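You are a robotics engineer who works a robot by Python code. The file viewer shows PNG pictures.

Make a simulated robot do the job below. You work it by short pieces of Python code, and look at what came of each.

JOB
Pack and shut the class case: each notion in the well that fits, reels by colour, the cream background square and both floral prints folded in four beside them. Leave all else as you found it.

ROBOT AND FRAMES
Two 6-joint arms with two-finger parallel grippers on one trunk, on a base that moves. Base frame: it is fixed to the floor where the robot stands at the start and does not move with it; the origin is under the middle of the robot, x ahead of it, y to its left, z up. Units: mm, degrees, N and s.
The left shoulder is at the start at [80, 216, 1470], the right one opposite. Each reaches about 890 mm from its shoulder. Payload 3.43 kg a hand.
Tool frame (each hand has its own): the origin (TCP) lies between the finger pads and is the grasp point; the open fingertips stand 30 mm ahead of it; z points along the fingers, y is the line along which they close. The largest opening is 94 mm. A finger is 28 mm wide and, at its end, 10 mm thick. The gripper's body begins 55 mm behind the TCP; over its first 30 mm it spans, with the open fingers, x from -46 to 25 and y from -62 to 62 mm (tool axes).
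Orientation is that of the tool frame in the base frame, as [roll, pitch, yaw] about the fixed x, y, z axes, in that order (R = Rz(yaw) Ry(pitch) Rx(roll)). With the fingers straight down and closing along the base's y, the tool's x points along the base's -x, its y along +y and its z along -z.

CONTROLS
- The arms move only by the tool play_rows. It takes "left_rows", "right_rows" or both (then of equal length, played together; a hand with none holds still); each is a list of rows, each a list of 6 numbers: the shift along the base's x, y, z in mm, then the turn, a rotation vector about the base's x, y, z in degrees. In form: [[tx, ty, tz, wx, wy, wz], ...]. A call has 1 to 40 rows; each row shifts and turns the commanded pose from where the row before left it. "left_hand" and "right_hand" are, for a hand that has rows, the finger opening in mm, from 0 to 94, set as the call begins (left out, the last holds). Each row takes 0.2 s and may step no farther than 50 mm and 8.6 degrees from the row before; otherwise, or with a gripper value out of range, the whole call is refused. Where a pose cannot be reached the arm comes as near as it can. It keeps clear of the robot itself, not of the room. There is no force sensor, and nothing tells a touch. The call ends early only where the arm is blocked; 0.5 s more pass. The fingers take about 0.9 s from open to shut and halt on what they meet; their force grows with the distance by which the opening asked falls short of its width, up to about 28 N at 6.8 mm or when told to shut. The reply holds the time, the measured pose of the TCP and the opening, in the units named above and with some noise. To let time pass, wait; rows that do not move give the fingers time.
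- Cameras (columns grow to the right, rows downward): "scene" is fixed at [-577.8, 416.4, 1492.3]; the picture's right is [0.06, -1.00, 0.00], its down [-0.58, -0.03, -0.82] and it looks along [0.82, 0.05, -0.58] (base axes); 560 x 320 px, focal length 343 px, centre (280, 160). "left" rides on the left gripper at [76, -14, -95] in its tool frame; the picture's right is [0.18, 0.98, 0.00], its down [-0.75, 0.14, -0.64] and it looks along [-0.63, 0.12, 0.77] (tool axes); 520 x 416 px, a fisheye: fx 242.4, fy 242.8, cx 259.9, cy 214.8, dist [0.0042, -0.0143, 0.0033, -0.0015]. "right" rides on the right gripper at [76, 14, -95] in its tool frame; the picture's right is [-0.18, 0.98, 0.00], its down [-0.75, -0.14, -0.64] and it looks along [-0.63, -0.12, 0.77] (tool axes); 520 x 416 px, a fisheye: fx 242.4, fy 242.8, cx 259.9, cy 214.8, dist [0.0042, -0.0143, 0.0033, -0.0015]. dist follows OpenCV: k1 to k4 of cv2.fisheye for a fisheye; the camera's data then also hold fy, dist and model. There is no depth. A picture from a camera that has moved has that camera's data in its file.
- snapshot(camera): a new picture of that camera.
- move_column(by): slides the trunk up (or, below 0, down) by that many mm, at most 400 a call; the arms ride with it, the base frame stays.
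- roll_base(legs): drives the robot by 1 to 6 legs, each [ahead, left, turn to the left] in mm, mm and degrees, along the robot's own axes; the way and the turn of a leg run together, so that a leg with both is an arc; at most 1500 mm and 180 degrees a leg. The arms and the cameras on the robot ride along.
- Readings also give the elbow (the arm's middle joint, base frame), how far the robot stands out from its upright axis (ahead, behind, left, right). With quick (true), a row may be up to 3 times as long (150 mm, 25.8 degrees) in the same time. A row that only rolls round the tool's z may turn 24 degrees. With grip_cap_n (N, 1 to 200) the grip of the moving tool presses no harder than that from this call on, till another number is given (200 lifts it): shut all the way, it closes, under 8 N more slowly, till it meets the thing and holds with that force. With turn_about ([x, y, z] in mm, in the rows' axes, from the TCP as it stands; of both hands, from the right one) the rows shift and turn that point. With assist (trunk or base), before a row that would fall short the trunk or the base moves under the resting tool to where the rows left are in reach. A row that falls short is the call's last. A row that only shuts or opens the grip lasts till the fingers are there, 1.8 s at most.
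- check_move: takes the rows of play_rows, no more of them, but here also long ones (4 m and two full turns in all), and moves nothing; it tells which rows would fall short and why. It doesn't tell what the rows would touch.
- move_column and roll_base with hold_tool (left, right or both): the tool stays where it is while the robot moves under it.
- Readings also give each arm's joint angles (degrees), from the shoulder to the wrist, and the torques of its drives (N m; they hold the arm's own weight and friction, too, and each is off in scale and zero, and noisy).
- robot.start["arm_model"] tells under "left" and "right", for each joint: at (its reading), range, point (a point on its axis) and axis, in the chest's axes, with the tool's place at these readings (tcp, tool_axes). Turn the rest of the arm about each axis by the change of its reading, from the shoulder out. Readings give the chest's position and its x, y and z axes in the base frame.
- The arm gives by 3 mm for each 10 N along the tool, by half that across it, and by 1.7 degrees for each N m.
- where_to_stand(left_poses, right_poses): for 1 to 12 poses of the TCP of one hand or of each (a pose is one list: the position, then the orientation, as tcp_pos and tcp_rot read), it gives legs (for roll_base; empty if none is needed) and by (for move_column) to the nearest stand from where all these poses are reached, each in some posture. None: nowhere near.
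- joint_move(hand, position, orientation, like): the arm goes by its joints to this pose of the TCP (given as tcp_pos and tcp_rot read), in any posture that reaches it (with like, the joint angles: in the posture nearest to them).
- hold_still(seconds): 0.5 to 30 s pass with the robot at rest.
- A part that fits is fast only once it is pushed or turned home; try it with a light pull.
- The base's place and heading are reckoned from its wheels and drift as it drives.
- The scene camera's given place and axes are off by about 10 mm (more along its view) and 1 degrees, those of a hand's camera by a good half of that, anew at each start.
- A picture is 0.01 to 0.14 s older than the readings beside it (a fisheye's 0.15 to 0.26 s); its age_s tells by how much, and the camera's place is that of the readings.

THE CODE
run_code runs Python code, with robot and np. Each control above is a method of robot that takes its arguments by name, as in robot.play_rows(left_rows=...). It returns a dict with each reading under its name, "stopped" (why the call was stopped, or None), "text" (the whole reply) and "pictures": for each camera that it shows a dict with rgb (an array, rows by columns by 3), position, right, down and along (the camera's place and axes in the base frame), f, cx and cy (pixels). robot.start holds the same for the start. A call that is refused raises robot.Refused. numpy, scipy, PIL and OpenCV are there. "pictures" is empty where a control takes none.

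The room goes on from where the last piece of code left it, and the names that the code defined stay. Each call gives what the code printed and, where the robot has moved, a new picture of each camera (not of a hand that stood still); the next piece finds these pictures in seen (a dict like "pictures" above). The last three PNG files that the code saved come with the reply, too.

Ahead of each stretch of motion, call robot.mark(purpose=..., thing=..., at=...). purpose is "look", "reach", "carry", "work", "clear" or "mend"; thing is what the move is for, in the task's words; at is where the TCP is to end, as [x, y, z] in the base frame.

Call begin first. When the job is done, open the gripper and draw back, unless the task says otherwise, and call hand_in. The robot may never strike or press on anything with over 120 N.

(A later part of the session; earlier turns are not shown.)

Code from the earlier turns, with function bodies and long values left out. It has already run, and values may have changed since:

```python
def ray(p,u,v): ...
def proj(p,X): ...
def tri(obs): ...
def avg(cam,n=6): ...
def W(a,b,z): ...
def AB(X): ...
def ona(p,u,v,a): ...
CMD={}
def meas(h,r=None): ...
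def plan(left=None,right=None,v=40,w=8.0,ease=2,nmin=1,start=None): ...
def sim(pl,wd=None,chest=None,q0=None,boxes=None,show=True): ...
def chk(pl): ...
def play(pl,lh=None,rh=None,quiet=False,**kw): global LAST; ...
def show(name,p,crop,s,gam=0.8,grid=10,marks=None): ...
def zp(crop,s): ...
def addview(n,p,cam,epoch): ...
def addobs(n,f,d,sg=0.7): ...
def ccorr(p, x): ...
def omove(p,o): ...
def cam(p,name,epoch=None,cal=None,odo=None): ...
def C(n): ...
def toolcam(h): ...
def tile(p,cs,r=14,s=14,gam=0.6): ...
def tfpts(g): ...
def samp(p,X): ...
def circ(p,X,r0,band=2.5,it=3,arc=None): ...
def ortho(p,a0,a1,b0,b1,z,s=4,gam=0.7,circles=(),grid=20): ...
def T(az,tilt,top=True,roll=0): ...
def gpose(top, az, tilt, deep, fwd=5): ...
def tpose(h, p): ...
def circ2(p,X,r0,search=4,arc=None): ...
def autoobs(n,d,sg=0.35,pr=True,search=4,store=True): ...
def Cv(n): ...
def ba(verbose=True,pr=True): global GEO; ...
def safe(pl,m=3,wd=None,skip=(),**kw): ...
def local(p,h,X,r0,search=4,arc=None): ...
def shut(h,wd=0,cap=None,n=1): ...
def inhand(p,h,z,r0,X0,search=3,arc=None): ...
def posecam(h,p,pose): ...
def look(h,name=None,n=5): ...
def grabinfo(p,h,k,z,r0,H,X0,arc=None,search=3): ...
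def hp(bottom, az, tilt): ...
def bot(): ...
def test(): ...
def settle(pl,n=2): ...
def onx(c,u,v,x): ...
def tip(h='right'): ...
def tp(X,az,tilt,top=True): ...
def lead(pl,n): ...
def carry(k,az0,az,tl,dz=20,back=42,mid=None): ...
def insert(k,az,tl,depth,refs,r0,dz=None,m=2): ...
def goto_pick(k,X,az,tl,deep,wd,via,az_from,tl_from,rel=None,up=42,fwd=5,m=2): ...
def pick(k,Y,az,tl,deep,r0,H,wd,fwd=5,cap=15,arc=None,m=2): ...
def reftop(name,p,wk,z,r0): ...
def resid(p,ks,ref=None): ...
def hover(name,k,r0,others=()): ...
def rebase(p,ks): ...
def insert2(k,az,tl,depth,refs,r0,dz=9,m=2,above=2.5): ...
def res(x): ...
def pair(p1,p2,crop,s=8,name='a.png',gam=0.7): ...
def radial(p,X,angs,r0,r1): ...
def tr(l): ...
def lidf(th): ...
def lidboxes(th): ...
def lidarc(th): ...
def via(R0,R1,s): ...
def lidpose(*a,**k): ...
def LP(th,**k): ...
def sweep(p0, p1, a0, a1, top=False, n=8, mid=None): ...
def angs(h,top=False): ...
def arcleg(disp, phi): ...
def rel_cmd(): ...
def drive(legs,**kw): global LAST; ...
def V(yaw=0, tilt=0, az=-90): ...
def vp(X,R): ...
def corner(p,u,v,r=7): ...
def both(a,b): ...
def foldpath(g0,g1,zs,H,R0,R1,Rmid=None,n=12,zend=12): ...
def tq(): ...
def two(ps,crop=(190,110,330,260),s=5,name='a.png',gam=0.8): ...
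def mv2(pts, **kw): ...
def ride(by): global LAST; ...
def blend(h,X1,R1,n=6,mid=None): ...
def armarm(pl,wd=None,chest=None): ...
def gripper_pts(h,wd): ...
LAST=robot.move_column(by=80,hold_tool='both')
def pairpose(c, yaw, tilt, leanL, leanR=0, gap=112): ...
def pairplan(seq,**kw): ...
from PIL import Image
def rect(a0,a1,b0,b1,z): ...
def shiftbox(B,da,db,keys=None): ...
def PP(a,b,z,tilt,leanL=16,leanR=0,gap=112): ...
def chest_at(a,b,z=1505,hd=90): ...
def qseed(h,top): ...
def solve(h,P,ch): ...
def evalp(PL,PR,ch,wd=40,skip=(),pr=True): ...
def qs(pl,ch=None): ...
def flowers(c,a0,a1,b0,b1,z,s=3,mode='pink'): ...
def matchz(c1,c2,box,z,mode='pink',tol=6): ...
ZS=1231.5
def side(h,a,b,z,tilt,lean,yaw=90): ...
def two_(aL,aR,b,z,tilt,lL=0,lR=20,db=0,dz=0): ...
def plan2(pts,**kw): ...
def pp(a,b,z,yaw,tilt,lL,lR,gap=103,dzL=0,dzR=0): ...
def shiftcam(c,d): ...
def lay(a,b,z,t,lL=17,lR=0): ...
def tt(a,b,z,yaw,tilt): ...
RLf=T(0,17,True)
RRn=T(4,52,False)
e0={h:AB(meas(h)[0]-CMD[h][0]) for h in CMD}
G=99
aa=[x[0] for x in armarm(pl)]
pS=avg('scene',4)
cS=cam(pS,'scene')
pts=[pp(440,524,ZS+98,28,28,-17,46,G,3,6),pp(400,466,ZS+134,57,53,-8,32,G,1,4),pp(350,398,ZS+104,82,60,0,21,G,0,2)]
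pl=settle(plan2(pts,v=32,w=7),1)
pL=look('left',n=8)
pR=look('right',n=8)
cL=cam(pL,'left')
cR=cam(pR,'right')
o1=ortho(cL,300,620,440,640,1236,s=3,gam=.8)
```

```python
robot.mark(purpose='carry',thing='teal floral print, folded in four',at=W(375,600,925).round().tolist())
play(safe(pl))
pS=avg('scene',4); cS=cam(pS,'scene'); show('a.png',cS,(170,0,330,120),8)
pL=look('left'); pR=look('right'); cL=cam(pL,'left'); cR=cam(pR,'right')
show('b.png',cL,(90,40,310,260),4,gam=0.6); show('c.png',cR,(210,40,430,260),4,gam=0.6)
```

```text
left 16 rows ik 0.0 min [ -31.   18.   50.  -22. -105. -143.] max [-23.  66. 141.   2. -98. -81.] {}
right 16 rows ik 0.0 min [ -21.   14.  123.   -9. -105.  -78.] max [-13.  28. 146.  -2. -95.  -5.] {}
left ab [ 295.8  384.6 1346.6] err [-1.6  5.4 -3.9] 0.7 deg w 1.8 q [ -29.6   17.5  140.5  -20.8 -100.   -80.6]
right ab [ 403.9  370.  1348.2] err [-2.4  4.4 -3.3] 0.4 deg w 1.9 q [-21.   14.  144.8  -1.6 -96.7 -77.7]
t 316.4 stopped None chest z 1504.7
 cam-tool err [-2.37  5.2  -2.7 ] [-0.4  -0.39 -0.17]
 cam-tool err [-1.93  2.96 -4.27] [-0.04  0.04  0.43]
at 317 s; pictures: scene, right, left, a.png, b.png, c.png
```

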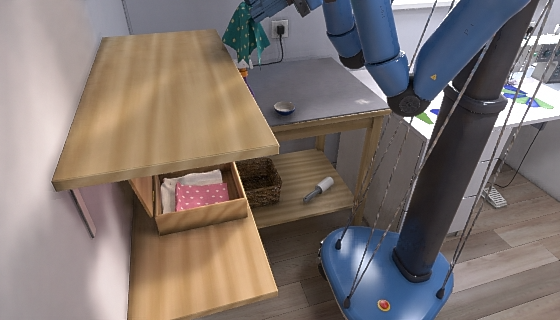

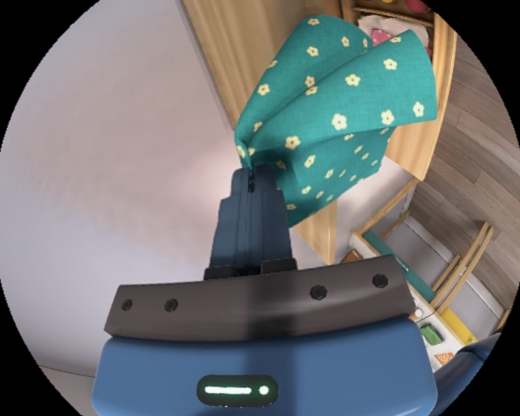

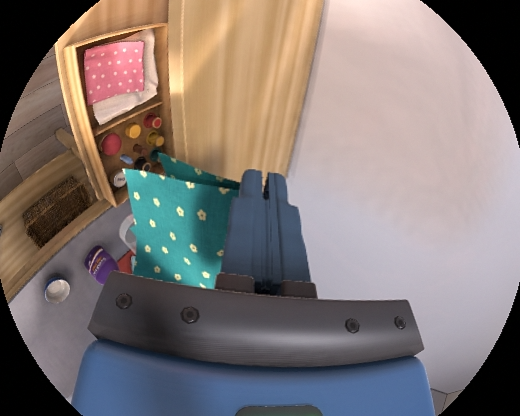

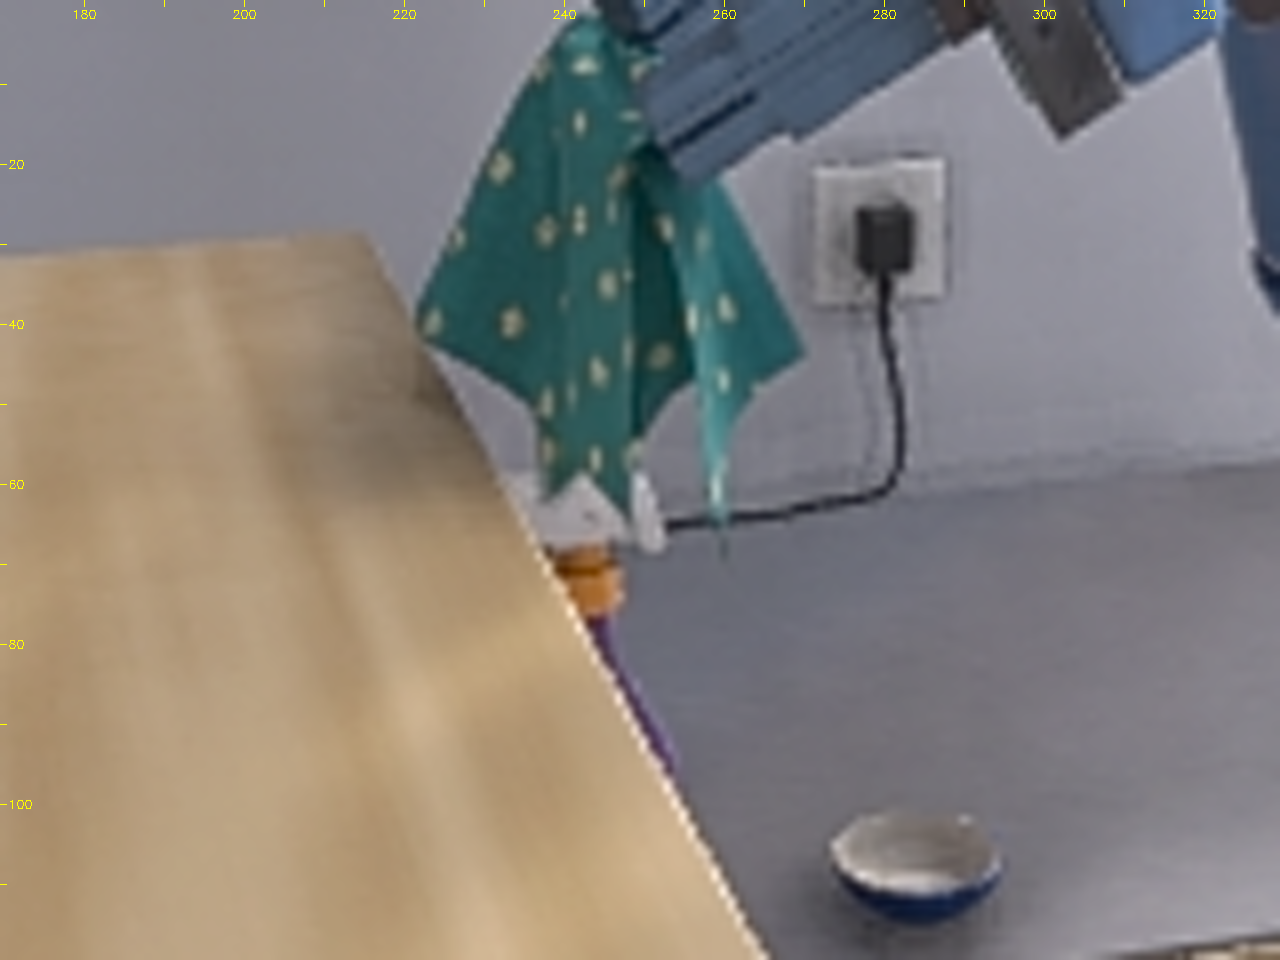

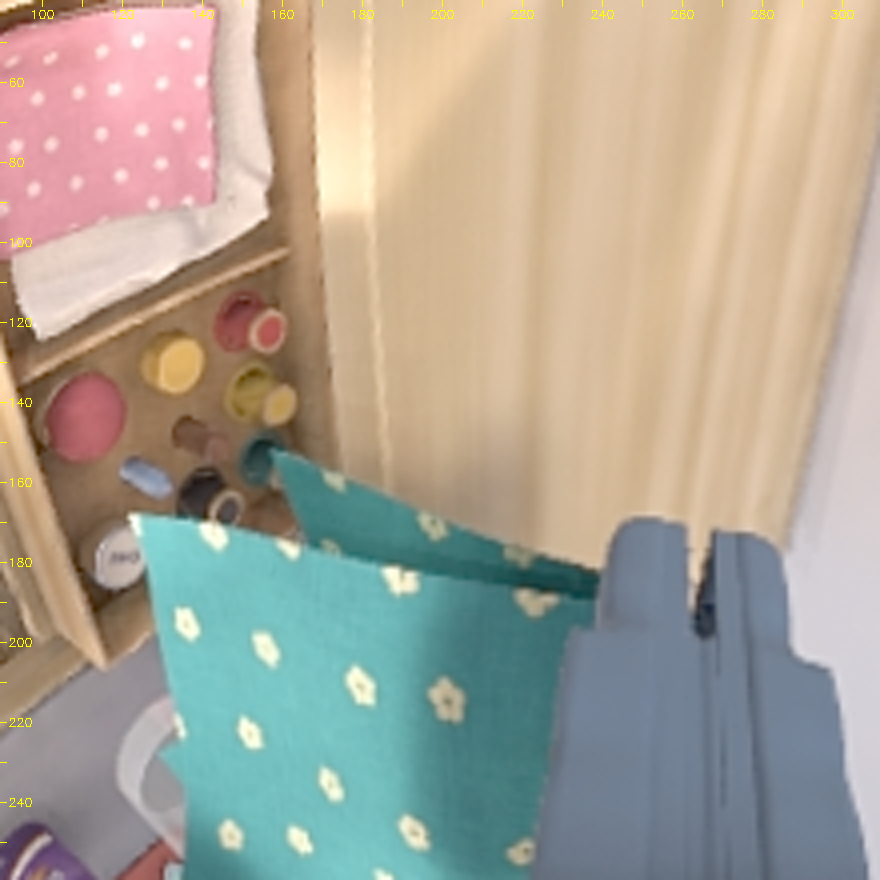

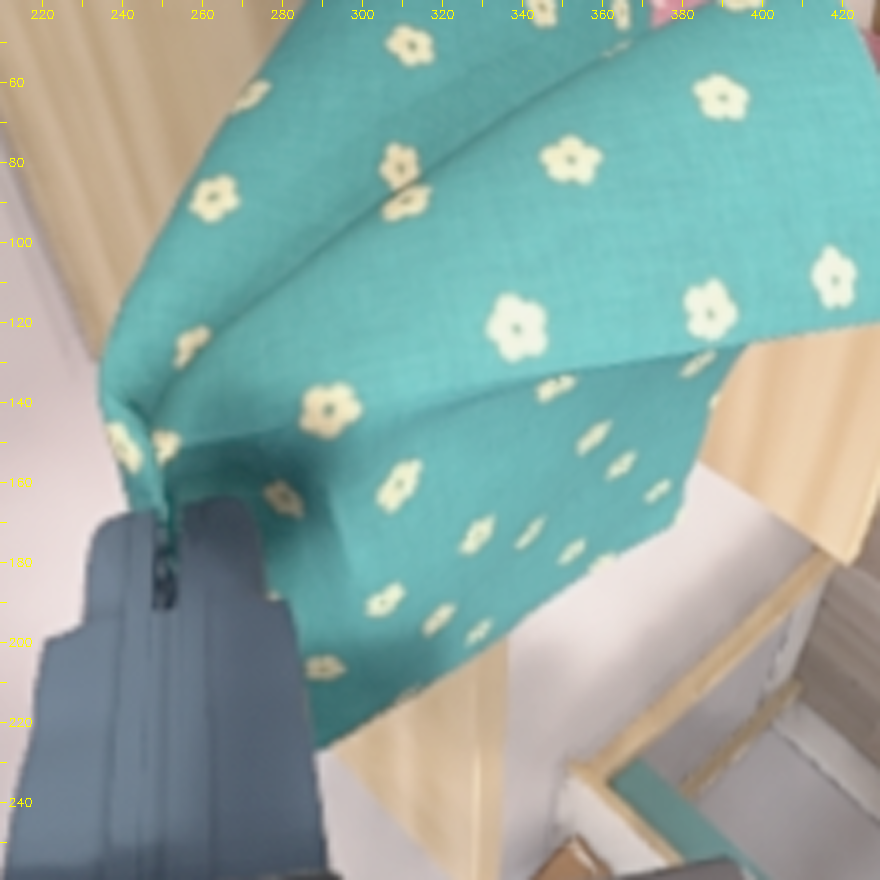

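```python
pS=avg('scene',14); cS=cam(pS,'scene'); cS2=shiftcam(cS,W(5,-4,0))
pR=look('right',n=8); cR=cam(pR,'right'); pL=look('left',n=8); cL=cam(pL,'left')
show('a.png',cS2,(205,0,295,85),13,gam=0.7,grid=5,marks=[tip('left'),tip('right')])
show('b.png',cR,(220,0,460,250),4.5,gam=0.7); show('c.png',cL,(100,130,280,300),6,gam=0.6)
for nm,obs in dict(Lr=[(cS2,260,69),(cL,122,168)],Lw=[(cS2,248,65),(cL,157,151)],Lw2=[(cS2,237,62),(cL,157,151)],Fr=[(cS2,270,43),(cR,436,120)],Fr2=[(cS2,270,43),(cL,129,227)],Fw=[(cS2,221,41),(cR,308,18)],Lr2=[(cR,380,171),(cL,122,168)]).items():
    X,r=tri(obs); print(nm,AB(X),r)
print(AB(tip('left')),AB(tip('right')))
```

```text
cam-tool err [-1.93  2.96 -4.27] [-0.04  0.04  0.43]
 cam-tool err [-2.37  5.2  -2.7 ] [-0.4  -0.39 -0.17]
Lr [ 327.2  386.  1211.3] [2.5, 2.5]
Lw [ 320.2  415.5 1226.6] [1.5, 1.5]
Lw2 [ 332.1  429.9 1222.5] [12.0, 12.0]
Fr [ 426.7  334.4 1236.6] [1.4, 1.4]
Fr2 [ 343.6  356.1 1260.1] [4.7, 4.7]
Fw [ 471.7  446.9 1235.1] [3.3, 3.3]
Lr2 [ 325.   383.8 1211.6] [0.3, 0.3]
[ 301.   404.9 1335.5] [ 399.   391.1 1337.5]
at 317 s; pictures: a.png, b.png, c.png
```

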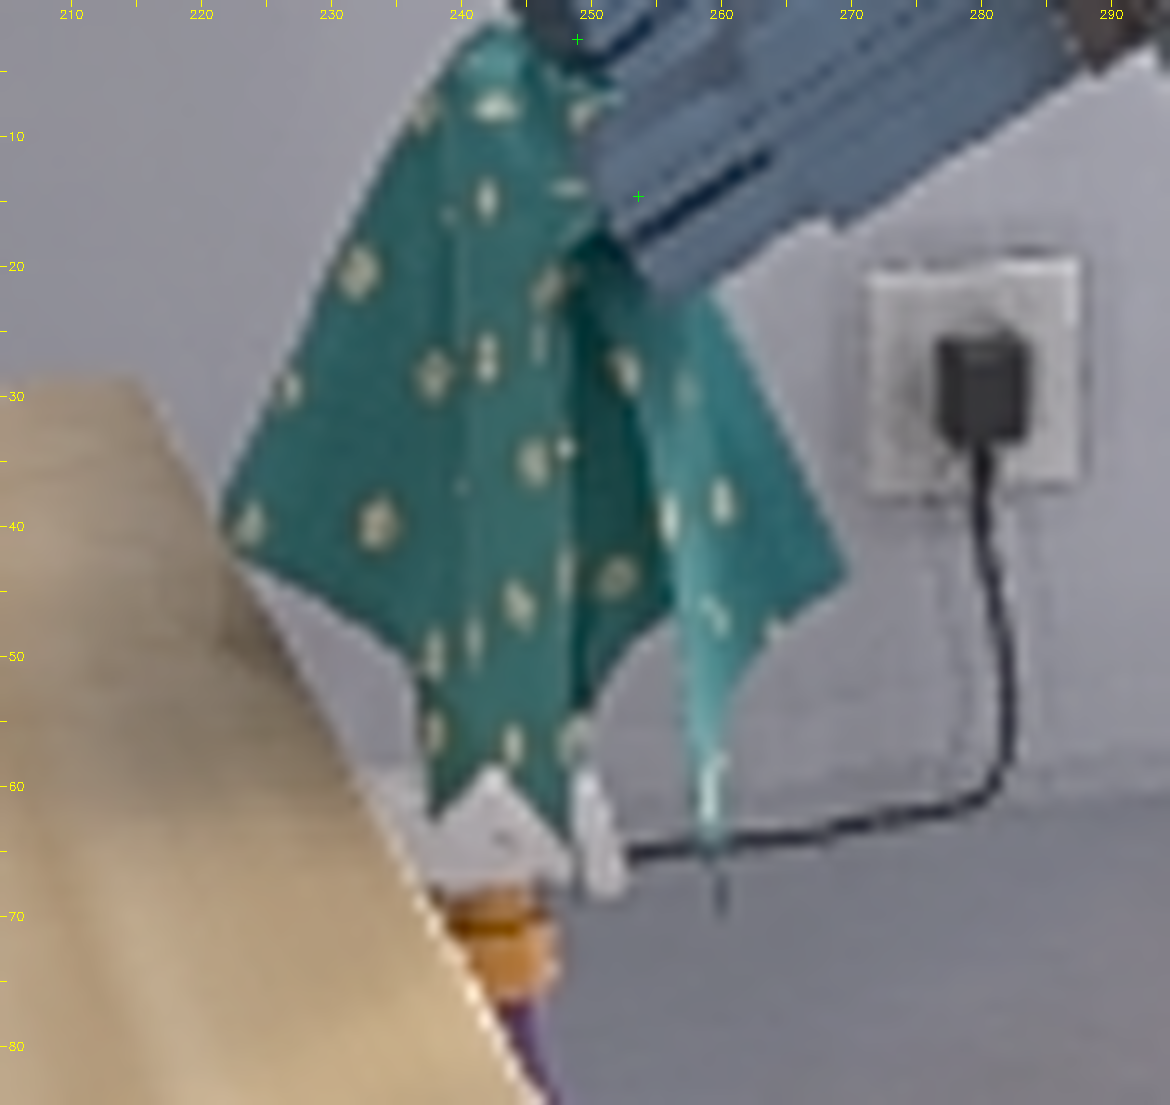

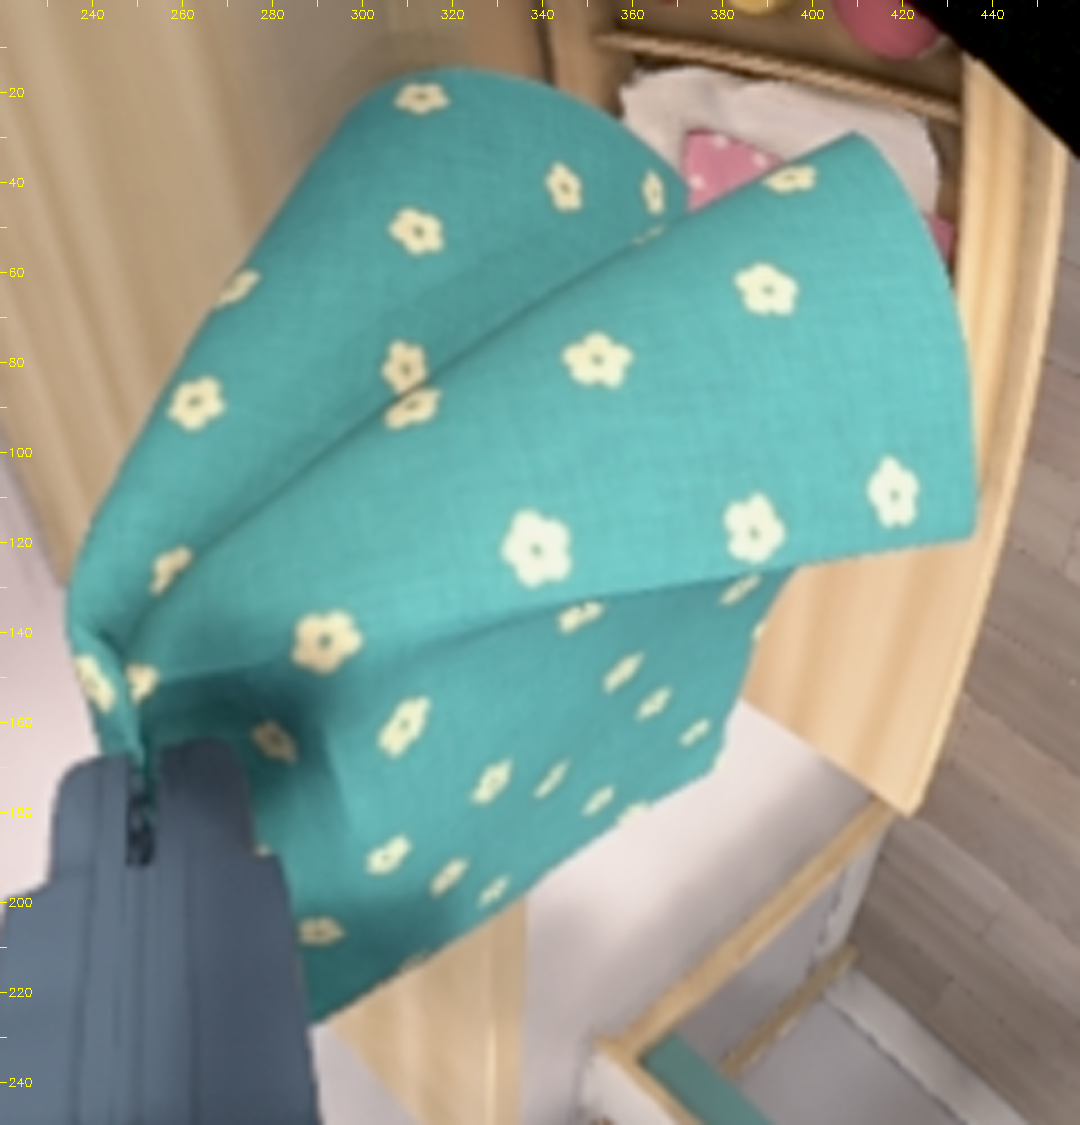

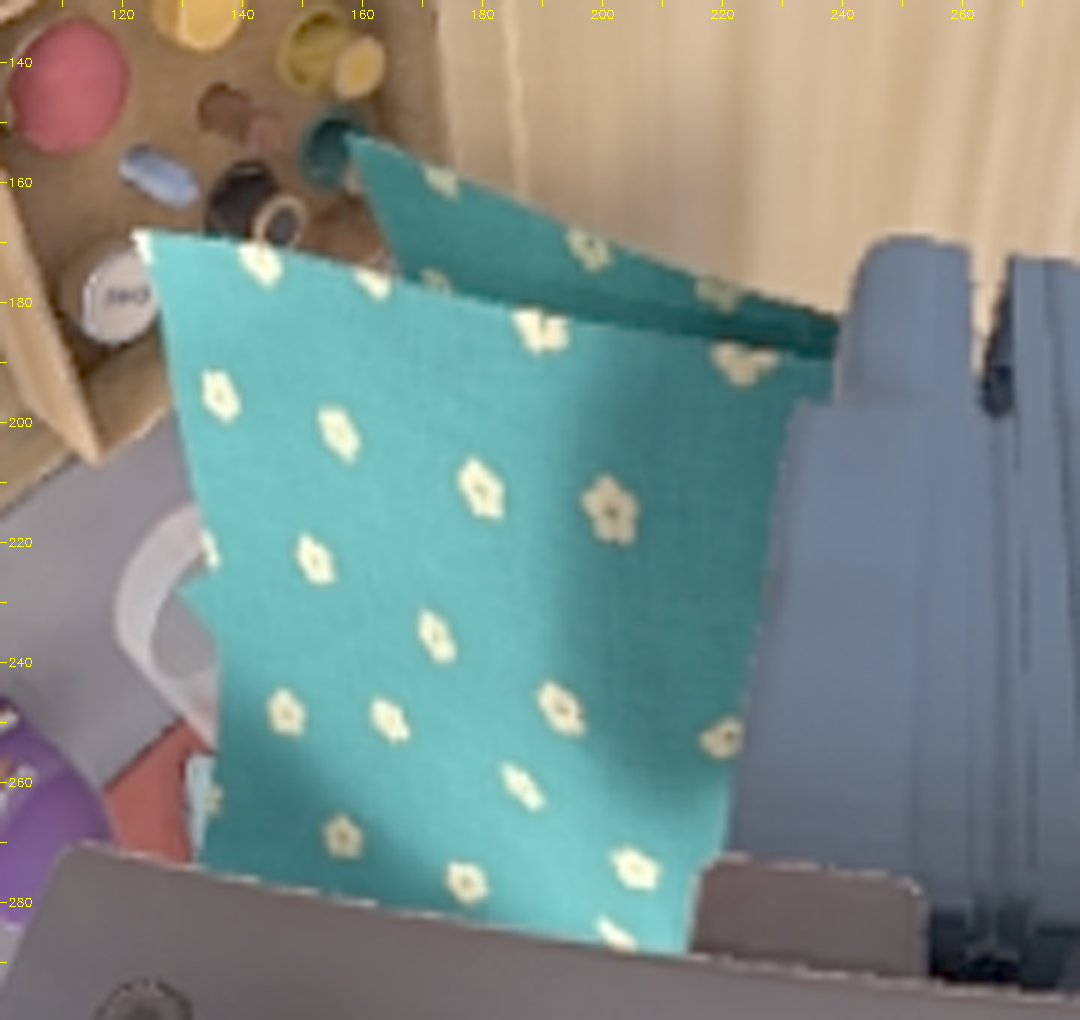

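```python
robot.mark(purpose='mend',thing='teal floral print: shake out and refold',at=W(410,460,1515).round().tolist())
pts=[pp(352,425,1400,83,67,0,21,G,0,2),pp(358,470,1470,84,72,0,21,G,0,2),pp(362,492,1508,84,74,0,21,G,0,2)]
pl=settle(plan2(pts,v=30,w=7),1); qs(pl); print([x[0] for x in armarm(pl)]); safe(pl); chk(pl)
play(pl)
```

```text
left [-100, -100, -100, -99, -99, -98, -98, -98, -97, -97]
right [-98, -98, -98, -99, -99, -99, -99, -99, -99, -99]
[41, 41, 41, 41, 41, 41, 41, 41, 41, 41]
left 10 rows ik 0.0 min [ -31.   18.  128.  -24. -100.  -86.] max [-27.  43. 141. -23. -97. -81.] {}
right 10 rows ik 0.0 min [-21.  15. 132.  -2. -99. -85.] max [-14.  42. 146.   4. -98. -78.] {}
every row is in reach
left ab [ 307.4  472.9 1512.8] err [-2.4  4.4 -3.5] 0.3 deg w 1.8 q [-26.1  42.8 127.1 -21.9 -96.8 -85.9]
right ab [ 416.2  463.4 1515.1] err [-2.9  4.5 -2.6] 0.6 deg w 1.9 q [-14.3  41.3 131.6   4.5 -97.8 -85.1]
t 319.6 stopped None chest z 1504.7
at 320 s; pictures: scene, right, left
```

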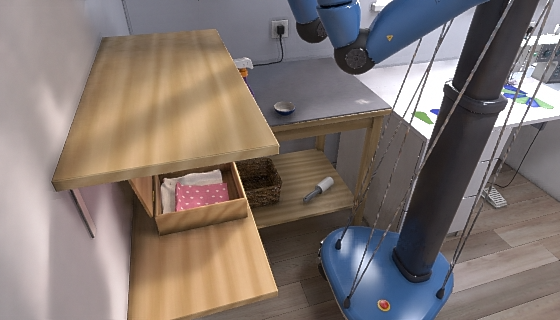

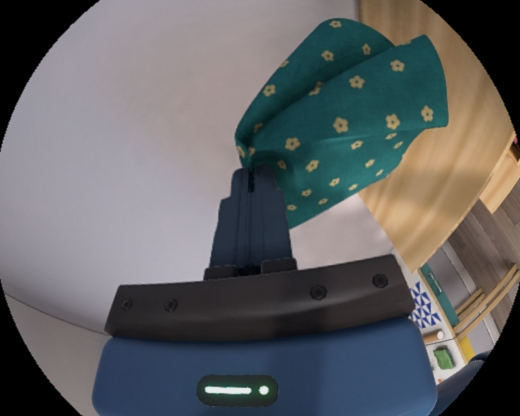

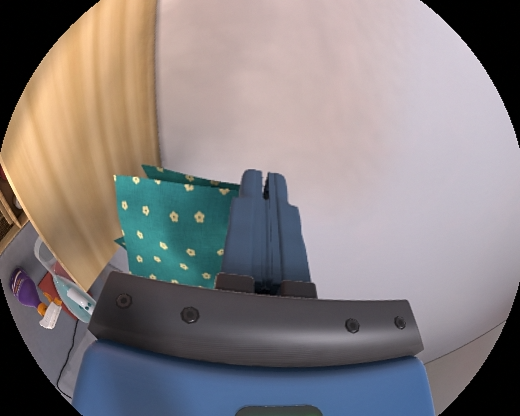

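```python
XL=W(315,505,1520)
pl=plan(left=[CMD['left']]*1+blend('left',XL,T(0,72,True),6),right=[side('right',432,462,1510,76,21,84),side('right',470,420,1440,82,21,90),side('right',475,405,1345,85,20,92)],v=36,w=8)
pl=settle(pl,3); qs(pl); print([x[0] for x in armarm(pl,wd={'right':30})]); safe(pl,wd={'right':30}); chk(pl)
```

```text
left [-98, -98, -99, -99, -99, -100, -100, -100, -100, -100, -100, -100, (-99, 3), (-98, 11), (-98, 11), (-98, 11), (-98, 11)]
right [-99, -100, -100, -97, -94, -91, -87, -83, -78, -74, -69, -65, -61, -60, -60, -60, -60]
[42, 48, 55, 63, 73, 86, 99, 111, 119, 129, 131, 131, 130, 129, 129, 129, 129]
left 17 rows ik 11.4 min [ -30.   43.  122.  -32. -100. -172.] max [-27.  47. 127. -23. -98. -88.] {}
Traceback (most recent call last):
  File "code148", line 3, in <module>
    pl=settle(pl,3); qs(pl); print([x[0] for x in armarm(pl,wd={'right':30})]); safe(pl,wd={'right':30}); chk(pl)
                                                                                ~~~~^^^^^^^^^^^^^^^^^^^^
  File "code20", line 60, in safe
    assert emax<1.5,'out of reach'
           ^^^^^^^^
AssertionError: out of reach
at 320 s; pictures: none, as the robot has not moved
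```

```python
RL=via(CMD['left'][1],T(0,72,True),0.93)
pl=plan(left=blend('left',XL,RL,6),right=[side('right',432,462,1510,76,21,84),side('right',470,420,1440,82,21,90),side('right',475,405,1345,85,20,92)],v=36,w=8)
pl=settle(pl,3); safe(pl,wd={'right':30}); chk(pl)
play({'right':[CMD['right']]},rh=30,quiet=True)
play(pl)
pS=avg('scene',8); cS=cam(pS,'scene'); cS2=shiftcam(cS,W(5,-4,0)); show('a.png',cS2,(150,0,290,100),9,gam=0.7,grid=5)
```

```text
left 16 rows ik 0.0 min [ -29.   43.  123.  -30. -100. -168.] max [-27.  47. 127. -23. -98. -88.] {}
right 16 rows ik 0.0 min [ -14.   -2.  133.    5. -100. -108.] max [  2.  41. 147.  32. -60. -85.] {}
every row is in reach
left ab [ 310.3  481.2 1526.4] err [-4.4  4.7 -3. ] 0.5 deg w 1.7 q [ -28.6   47.2  122.   -29.9  -99.1 -168. ]
right ab [ 485.1  382.5 1343.1] err [-1.1  5.2 -4.4] 0.2 deg w 29.9 q [   2.2   -2.   141.8   32.   -59.3 -108.3]
t 324.4 stopped None chest z 1504.7
at 329 s; pictures: scene, right, left, a.png
```

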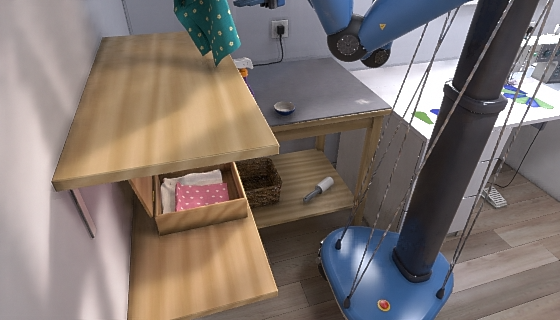

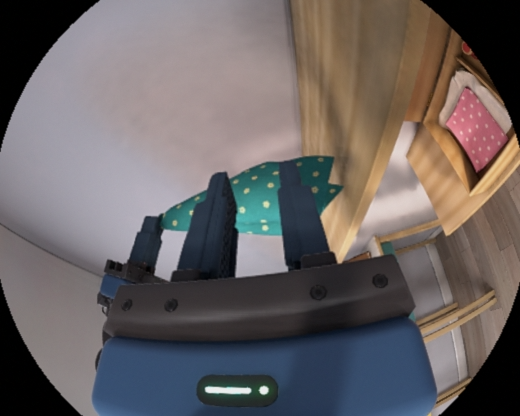

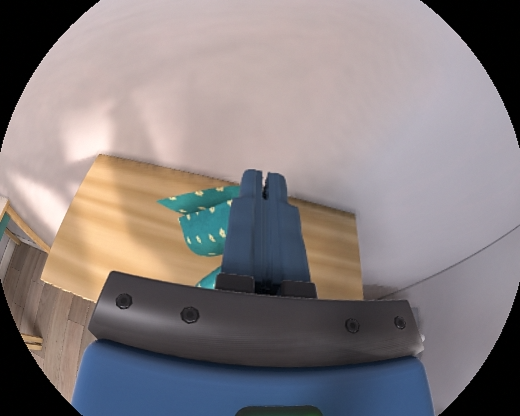

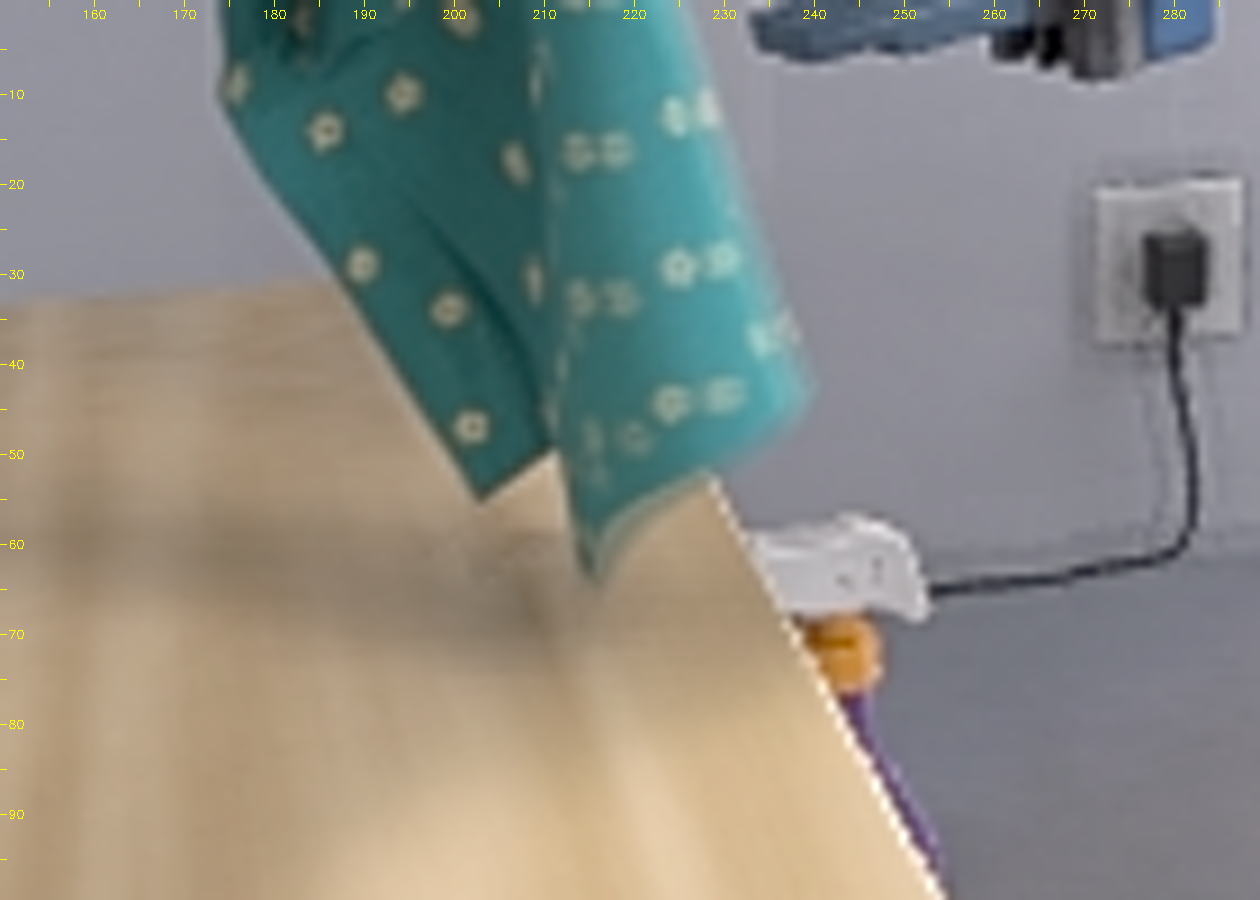

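```python
LAST=robot.hold_still(seconds=2)
pS=avg('scene',4); cS=cam(pS,'scene'); cS2=shiftcam(cS,W(5,-4,0)); show('a.png',cS2,(150,0,290,100),9,gam=0.7,grid=5)
pR=look('right',n=3); cR=cam(pR,'right'); pL=look('left',n=3); cL=cam(pL,'left')
show('b.png',cR,(140,130,370,260),6,gam=0.7); show('c.png',cL,(140,160,320,310),6,gam=0.6)
```

```text
cam-tool err [-1.59  5.71 -4.38] [0.07 0.08 0.1 ]
 cam-tool err [-2.67  5.29 -2.34] [-0.26 -0.13  0.24]
at 331 s; pictures: scene, a.png, b.png, c.png
```

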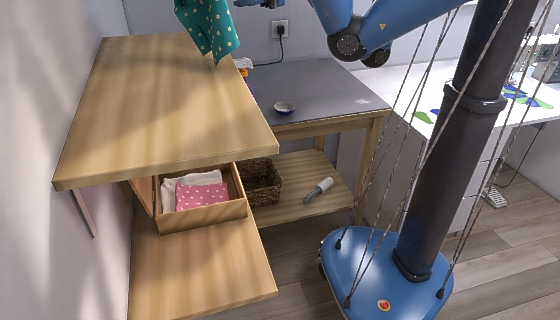

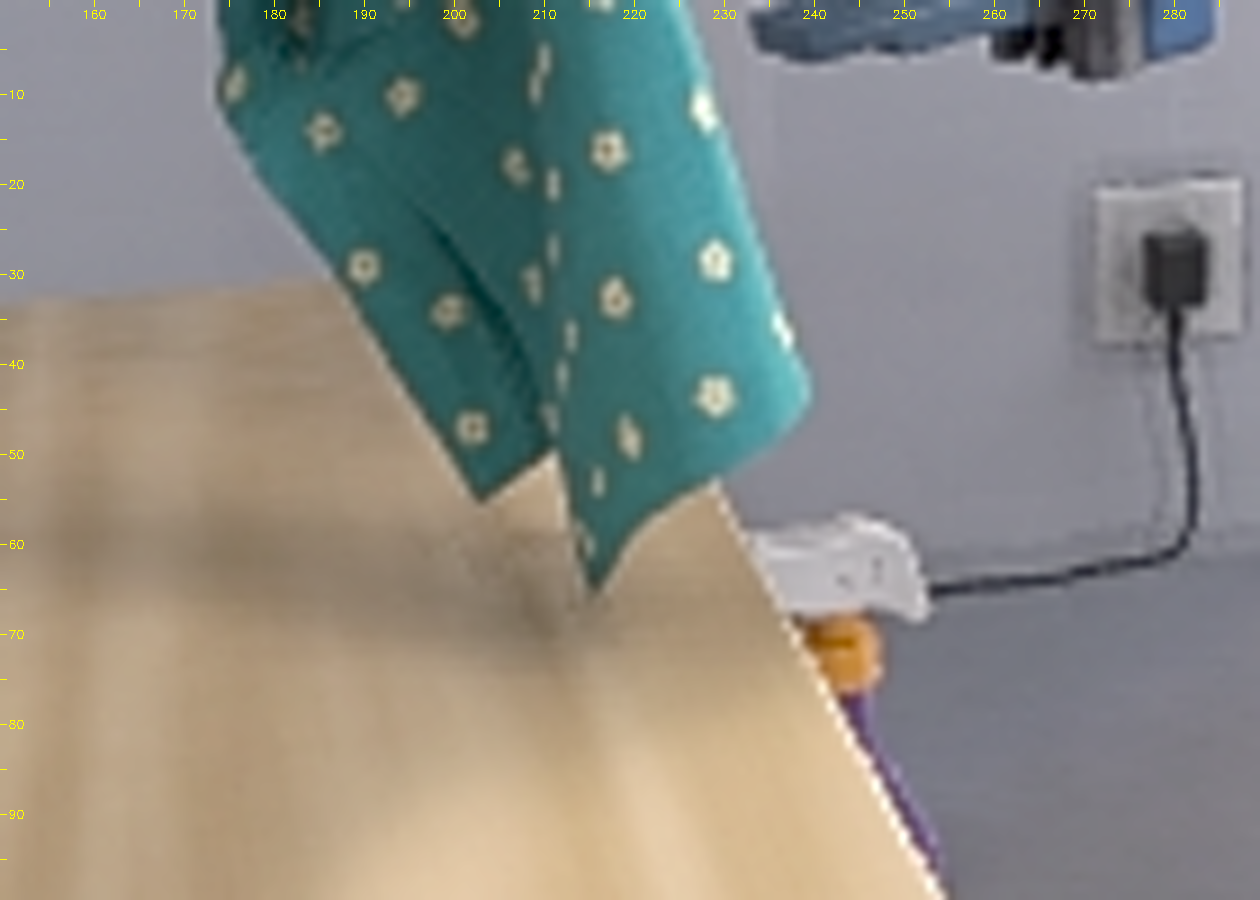

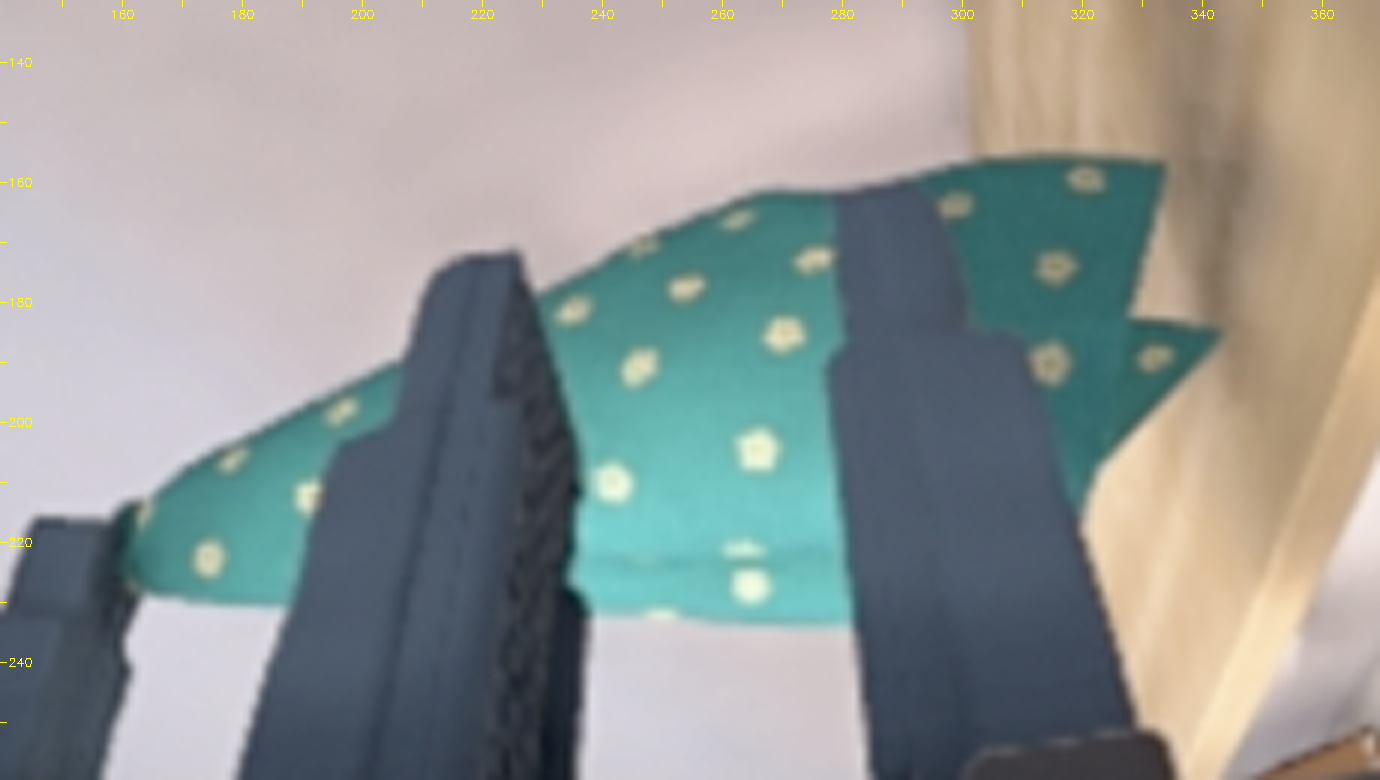

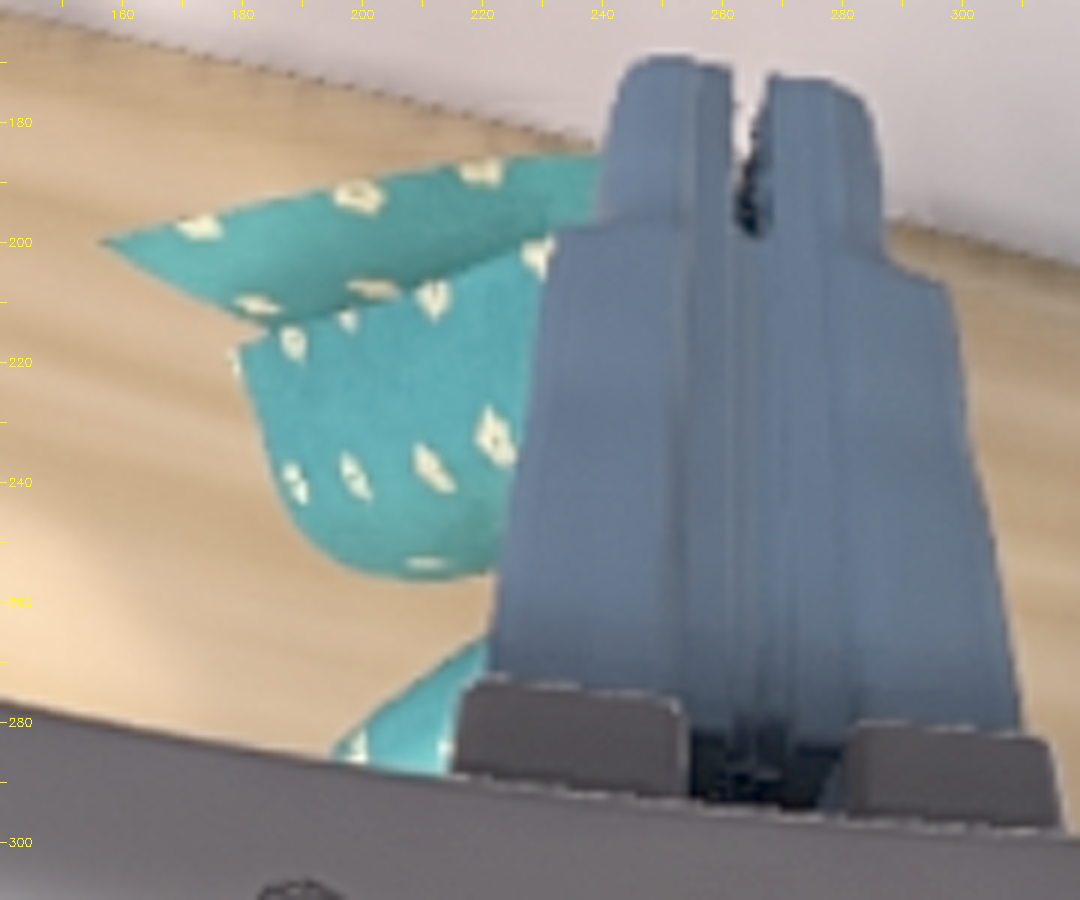

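```python
for nm,obs in dict(K3=[(cS2,215.7,66),(cR,343,186)],K4=[(cS2,203,55),(cR,333.5,157)],K3b=[(cS2,215.7,66),(cR,333.5,157)],K4b=[(cS2,203,55),(cR,343,186)]).items():
    X,r=tri(obs); print(nm,AB(X),r)
for a in (280,300,320,340,360):
    X=ona(cS2,239.5,43,a); print(a,AB(X),np.ravel(proj(cR,X)).round(),np.ravel(proj(cL,X)).round(),round(np.linalg.norm(X-tip('left'))))
print(AB(LAST['left_elbow']),AB(LAST['right_elbow']))
```

```text
K3 [ 311.1  487.7 1236.3] [0.1, 0.1]
K4 [ 354.1  507.6 1247.4] [0.4, 0.4]
K3b [ 347.1  496.5 1236. ] [17.7, 17.7]
K4b [ 320.9  497.1 1247.6] [16.3, 16.3]
280 [ 434.5  288.9 1289.5] [380. 350.] [284. 435.] 338
300 [ 451.2  277.2 1283.1] [401. 366.] [293. 439.] 356
320 [ 467.9  265.6 1276.8] [425. 382.] [301. 443.] 374
340 [ 484.6  253.9 1270.5] [451. 400.] [308. 447.] 392
360 [ 501.3  242.3 1264.2] [478. 417.] [315. 450.] 411
[ 260.2  205.3 1287.1] [ 541.6  -40.5 1142.1]
at 331 s; pictures: none, as the robot has not moved
```

```python
def ona2(c,u,v,a):
    o,d=ray(c,u,v); o=AB(o); d=AB(d); X=o+d*(a-o[0])/d[0]; return W(*X)
for a in (280,300,320,340,360):
    X=ona2(cS2,239.5,43,a); print(a,AB(X),np.ravel(proj(cR,X)).round(),np.ravel(proj(cL,X)).round(),round(np.linalg.norm(X-tip('left'))))
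RRb=T(8,88,False)
pl=settle(plan(right=blend('right',W(318,385,1280),RRb,6,W(0,-10,0)),v=36,w=8.5),2); qs(pl); print(armarm(pl,wd={'right':50})[::2]); sim(pl,wd={'right':50}); chk(pl)
print(armarm({'right':[vp(W(308,465,1283),RRb)]},wd={'right':50}))
```

```text
280 [ 280.   440.3 1289.5] [315. 234.] [185. 326.] 242
300 [ 300.   436.4 1283.1] [321. 230.] [199. 331.] 247
320 [ 320.   432.5 1276.8] [328. 225.] [212. 337.] 254
340 [ 340.   428.7 1270.5] [336. 219.] [225. 341.] 262
360 [ 360.   424.8 1264.2] [344. 213.] [238. 346.] 272
right [-59, -56, -51, -47, -43, -41, -40, -40, -41, -43, -45, -47, -48, -48, -48]
[(130, 'fore', 198, 'grip', 120), (105, 'fore', 197, 'grip', 129), (67, 'elbow', 205, 'grip', 134), (31, 'elbow', 205, 'grip', 134), (3, 'elbow', 205, 'grip', 134), (-17, 'elbow', 205, 'grip', 184), (-30, 'elbow', 205, 'grip', 184), (-30, 'elbow', 205, 'grip', 184)]
right 15 rows ikerr 0.0 end [-44.   -5.2 129.4 -47.6 -47.7  37.7] 
   min [ -44.  -11.  129.  -48.  -59. -106.] max [  1.  -3. 143.  31. -40.  38.] maxstep 16.0 
   {'upper': (66, 'grip', 12)}
   arm-arm -28
right hand would fall short: row 11, 12, 13 (row 11: the arm would meet the other arm; short by 6.0 mm and 3.0 degrees; the last pose is in reach with the trunk moved by -700.0 mm; with assist the robot looks for a place from which the rows are in reach)
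[(-20, 'elbow', 205, 'ball', 196)]
at 331 s; pictures: scene
```

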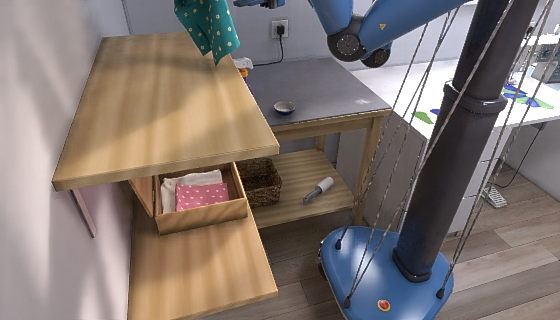

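```python
RRb=T(6,120,False); print(AB(RRb[:,2]),AB(RRb[:,0]))
pl=settle(plan(right=blend('right',W(300,400,1252),RRb,6,W(0,-12,-22)),v=36,w=8.5),2); qs(pl); print([x[0] for x in armarm(pl,wd={'right':60})]); sim(pl,wd={'right':60}); chk(pl)
P=vp(W(293,468,1297),RRb); print(armarm({'right':[P]},wd={'right':60})); sim({'right':[P]},wd={'right':60})
```

```text
[-0.1  0.9  0.5] [-0.1  0.5 -0.9]
right [-58, -51, -41, -31, -21, -11, -3, 8, 17, 25, 33, 38, 40, 40, 40]
[130, 124, 116, 104, 93, 81, 68, 56, 46, 39, 35, 34, 34, 34, 34]
right 15 rows ikerr 0.0 end [-42.7  -2.5  97.9  48.3  40.2 -59.1] 
   min [ -43.  -15.   98.   29.  -58. -139.] max [  2.  -2. 142.  96.  40. -59.] maxstep 73.0 
   {'upper': (36, 'grip', 12)}
   arm-arm 33
right hand would fall short: row 8, 9, 10, 11, 12, 13 (row 8: the arm can't take that pose from this posture; short by 17.0 mm and 7.0 degrees; another posture of the arm reaches the last pose; with assist the robot looks for a place from which the rows are in reach)
[(38, 'elbow', 204, 'ball', 196)]
right 1 rows ikerr 0.0 end [-37.2   7.   94.9  51.2  31.9 -61.7] 
   min [-37.   7.  95.  51.  32. -62.] max [-37.   7.  95.  51.  32. -62.] maxstep 0 
   {'upper': (30, 'grip', 0)}
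   arm-arm 38
at 331 s; pictures: scene
```

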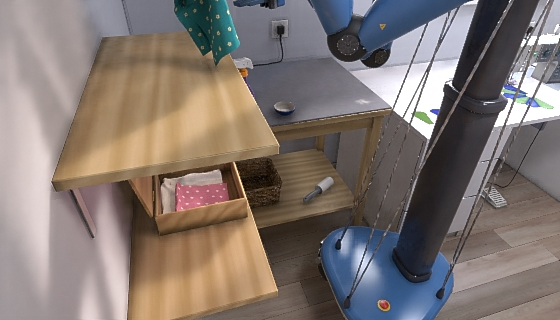

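```python
RRb=T(2,115,False); R0=CMD['right'][1]
R1=via(T(4,84,False),side('right',0,0,0,84,4,90)[1],0.55)
pl=settle(plan(right=[vp(W(420,395,1325),R1),vp(W(350,392,1275),T(-4,98,False)),vp(W(298,398,1256),RRb)],v=36,w=8.0),2); qs(pl); print([x[0] for x in armarm(pl,wd={'right':64})]); sim(pl,wd={'right':64}); chk(pl)
P=vp(W(293,468,1297),RRb); print(armarm({'right':[P]},wd={'right':64}))
```

```text
right [-59, -56, -53, -52, -52, -54, -56, -51, -47, -45, -44, -44, -46, -45, -42, -42, -42, -42, -42]
[130, 122, 108, 91, 73, 55, 41, 33, 22, 13, 5, 0, -2, -6, 1, 17, 23, 23, 23]
right 19 rows ikerr 0.0 end [ -46.1   -2.2  101.7 -117.1  -42.1  104.3] 
   min [ -46.   -8.  102. -117.  -59. -105.] max [  1.  -2. 144.  30. -42. 104.] maxstep 17.0 
   {'upper': (42, 'grip', 16)}
   arm-arm -5
right hand would fall short: row 12, 13, 14, 15, 16, 17 (row 12: the arm would meet the other arm; short by 4.0 mm and 2.0 degrees; another posture of the arm reaches the last pose; with assist the robot looks for a place from which the rows are in reach)
[(14, 'elbow', 204, 'ball', 196)]
at 331 s; pictures: scene
```

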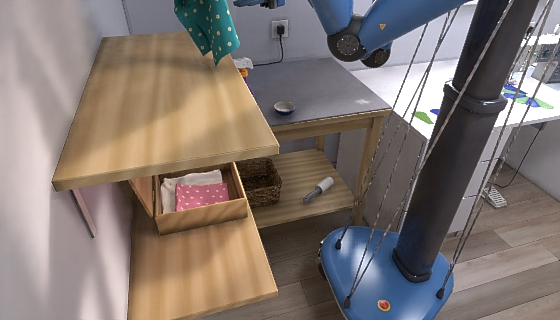

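```python
RRb=T(5,120,False)
R1=via(T(3,88,False),side('right',0,0,0,88,3,90)[1],0.55)
pl=settle(plan(right=[vp(W(425,398,1285),R1),vp(W(365,398,1232),T(1,101,False)),vp(W(300,400,1252),RRb)],v=36,w=8.0),2); qs(pl); print([x[0] for x in armarm(pl,wd={'right':64})]); sim(pl,wd={'right':64}); chk(pl)
P=vp(W(293,468,1297),RRb); print(armarm({'right':[P]},wd={'right':64}))
```

```text
right [-59, -53, -47, -43, -40, -40, -41, -37, -34, -32, -31, -32, -34, -35, -37, -40, -41, -41, -41]
[130, 125, 113, 99, 83, 70, 60, 55, 51, 47, 42, 38, 36, 32, 32, 34, 35, 35, 35]
right 19 rows ikerr 0.0 end [ -43.2   -2.2   97.6 -130.7  -41.3  119.4] 
   min [ -43.  -12.   98. -131.  -59. -106.] max [  1.  -2. 143.  30. -31. 119.] maxstep 18.0 
   {'upper': (36, 'grip', 15)}
   arm-arm 31
every row is in reach
[(37, 'elbow', 204, 'ball', 196)]
at 331 s; pictures: scene
```

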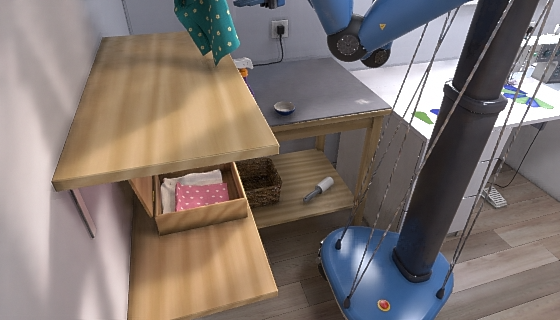

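```python
robot.mark(purpose='mend',thing='teal floral print: take the middle of its lower hem',at=W(295,442,1282).round().tolist())
play(safe(pl,wd={'right':64}),rh=64)
pS=avg('scene',4); cS=cam(pS,'scene'); cS2=shiftcam(cS,W(5,-4,0)); show('a.png',cS2,(170,0,320,130),8,gam=0.7,grid=5)
pR=look('right',n=3); cR=cam(pR,'right'); show('b.png',cR,(170,130,350,290),7,gam=0.65)
```

```text
right 19 rows ik 0.0 min [ -43.  -12.   98. -131.  -59. -106.] max [  1.  -2. 143.  30. -31. 119.] {}
left ab [ 310.4  481.1 1526.4] err [-4.3  4.6 -3. ] 0.4 deg w 1.7 q [ -28.6   47.2  122.   -29.9  -99.1 -167.9]
right ab [ 299.5  378.4 1233.7] err [-2.7  4.3 -3.3] 0.4 deg w 64.1 q [ -43.    -1.3   96.  -131.7  -41.9  120.4]
t 334.9 stopped None chest z 1504.7
 cam-tool err [-2.74  5.67 -4.5 ] [ 0.14 -0.15 -0.07]
at 335 s; pictures: scene, right, a.png, b.png
```

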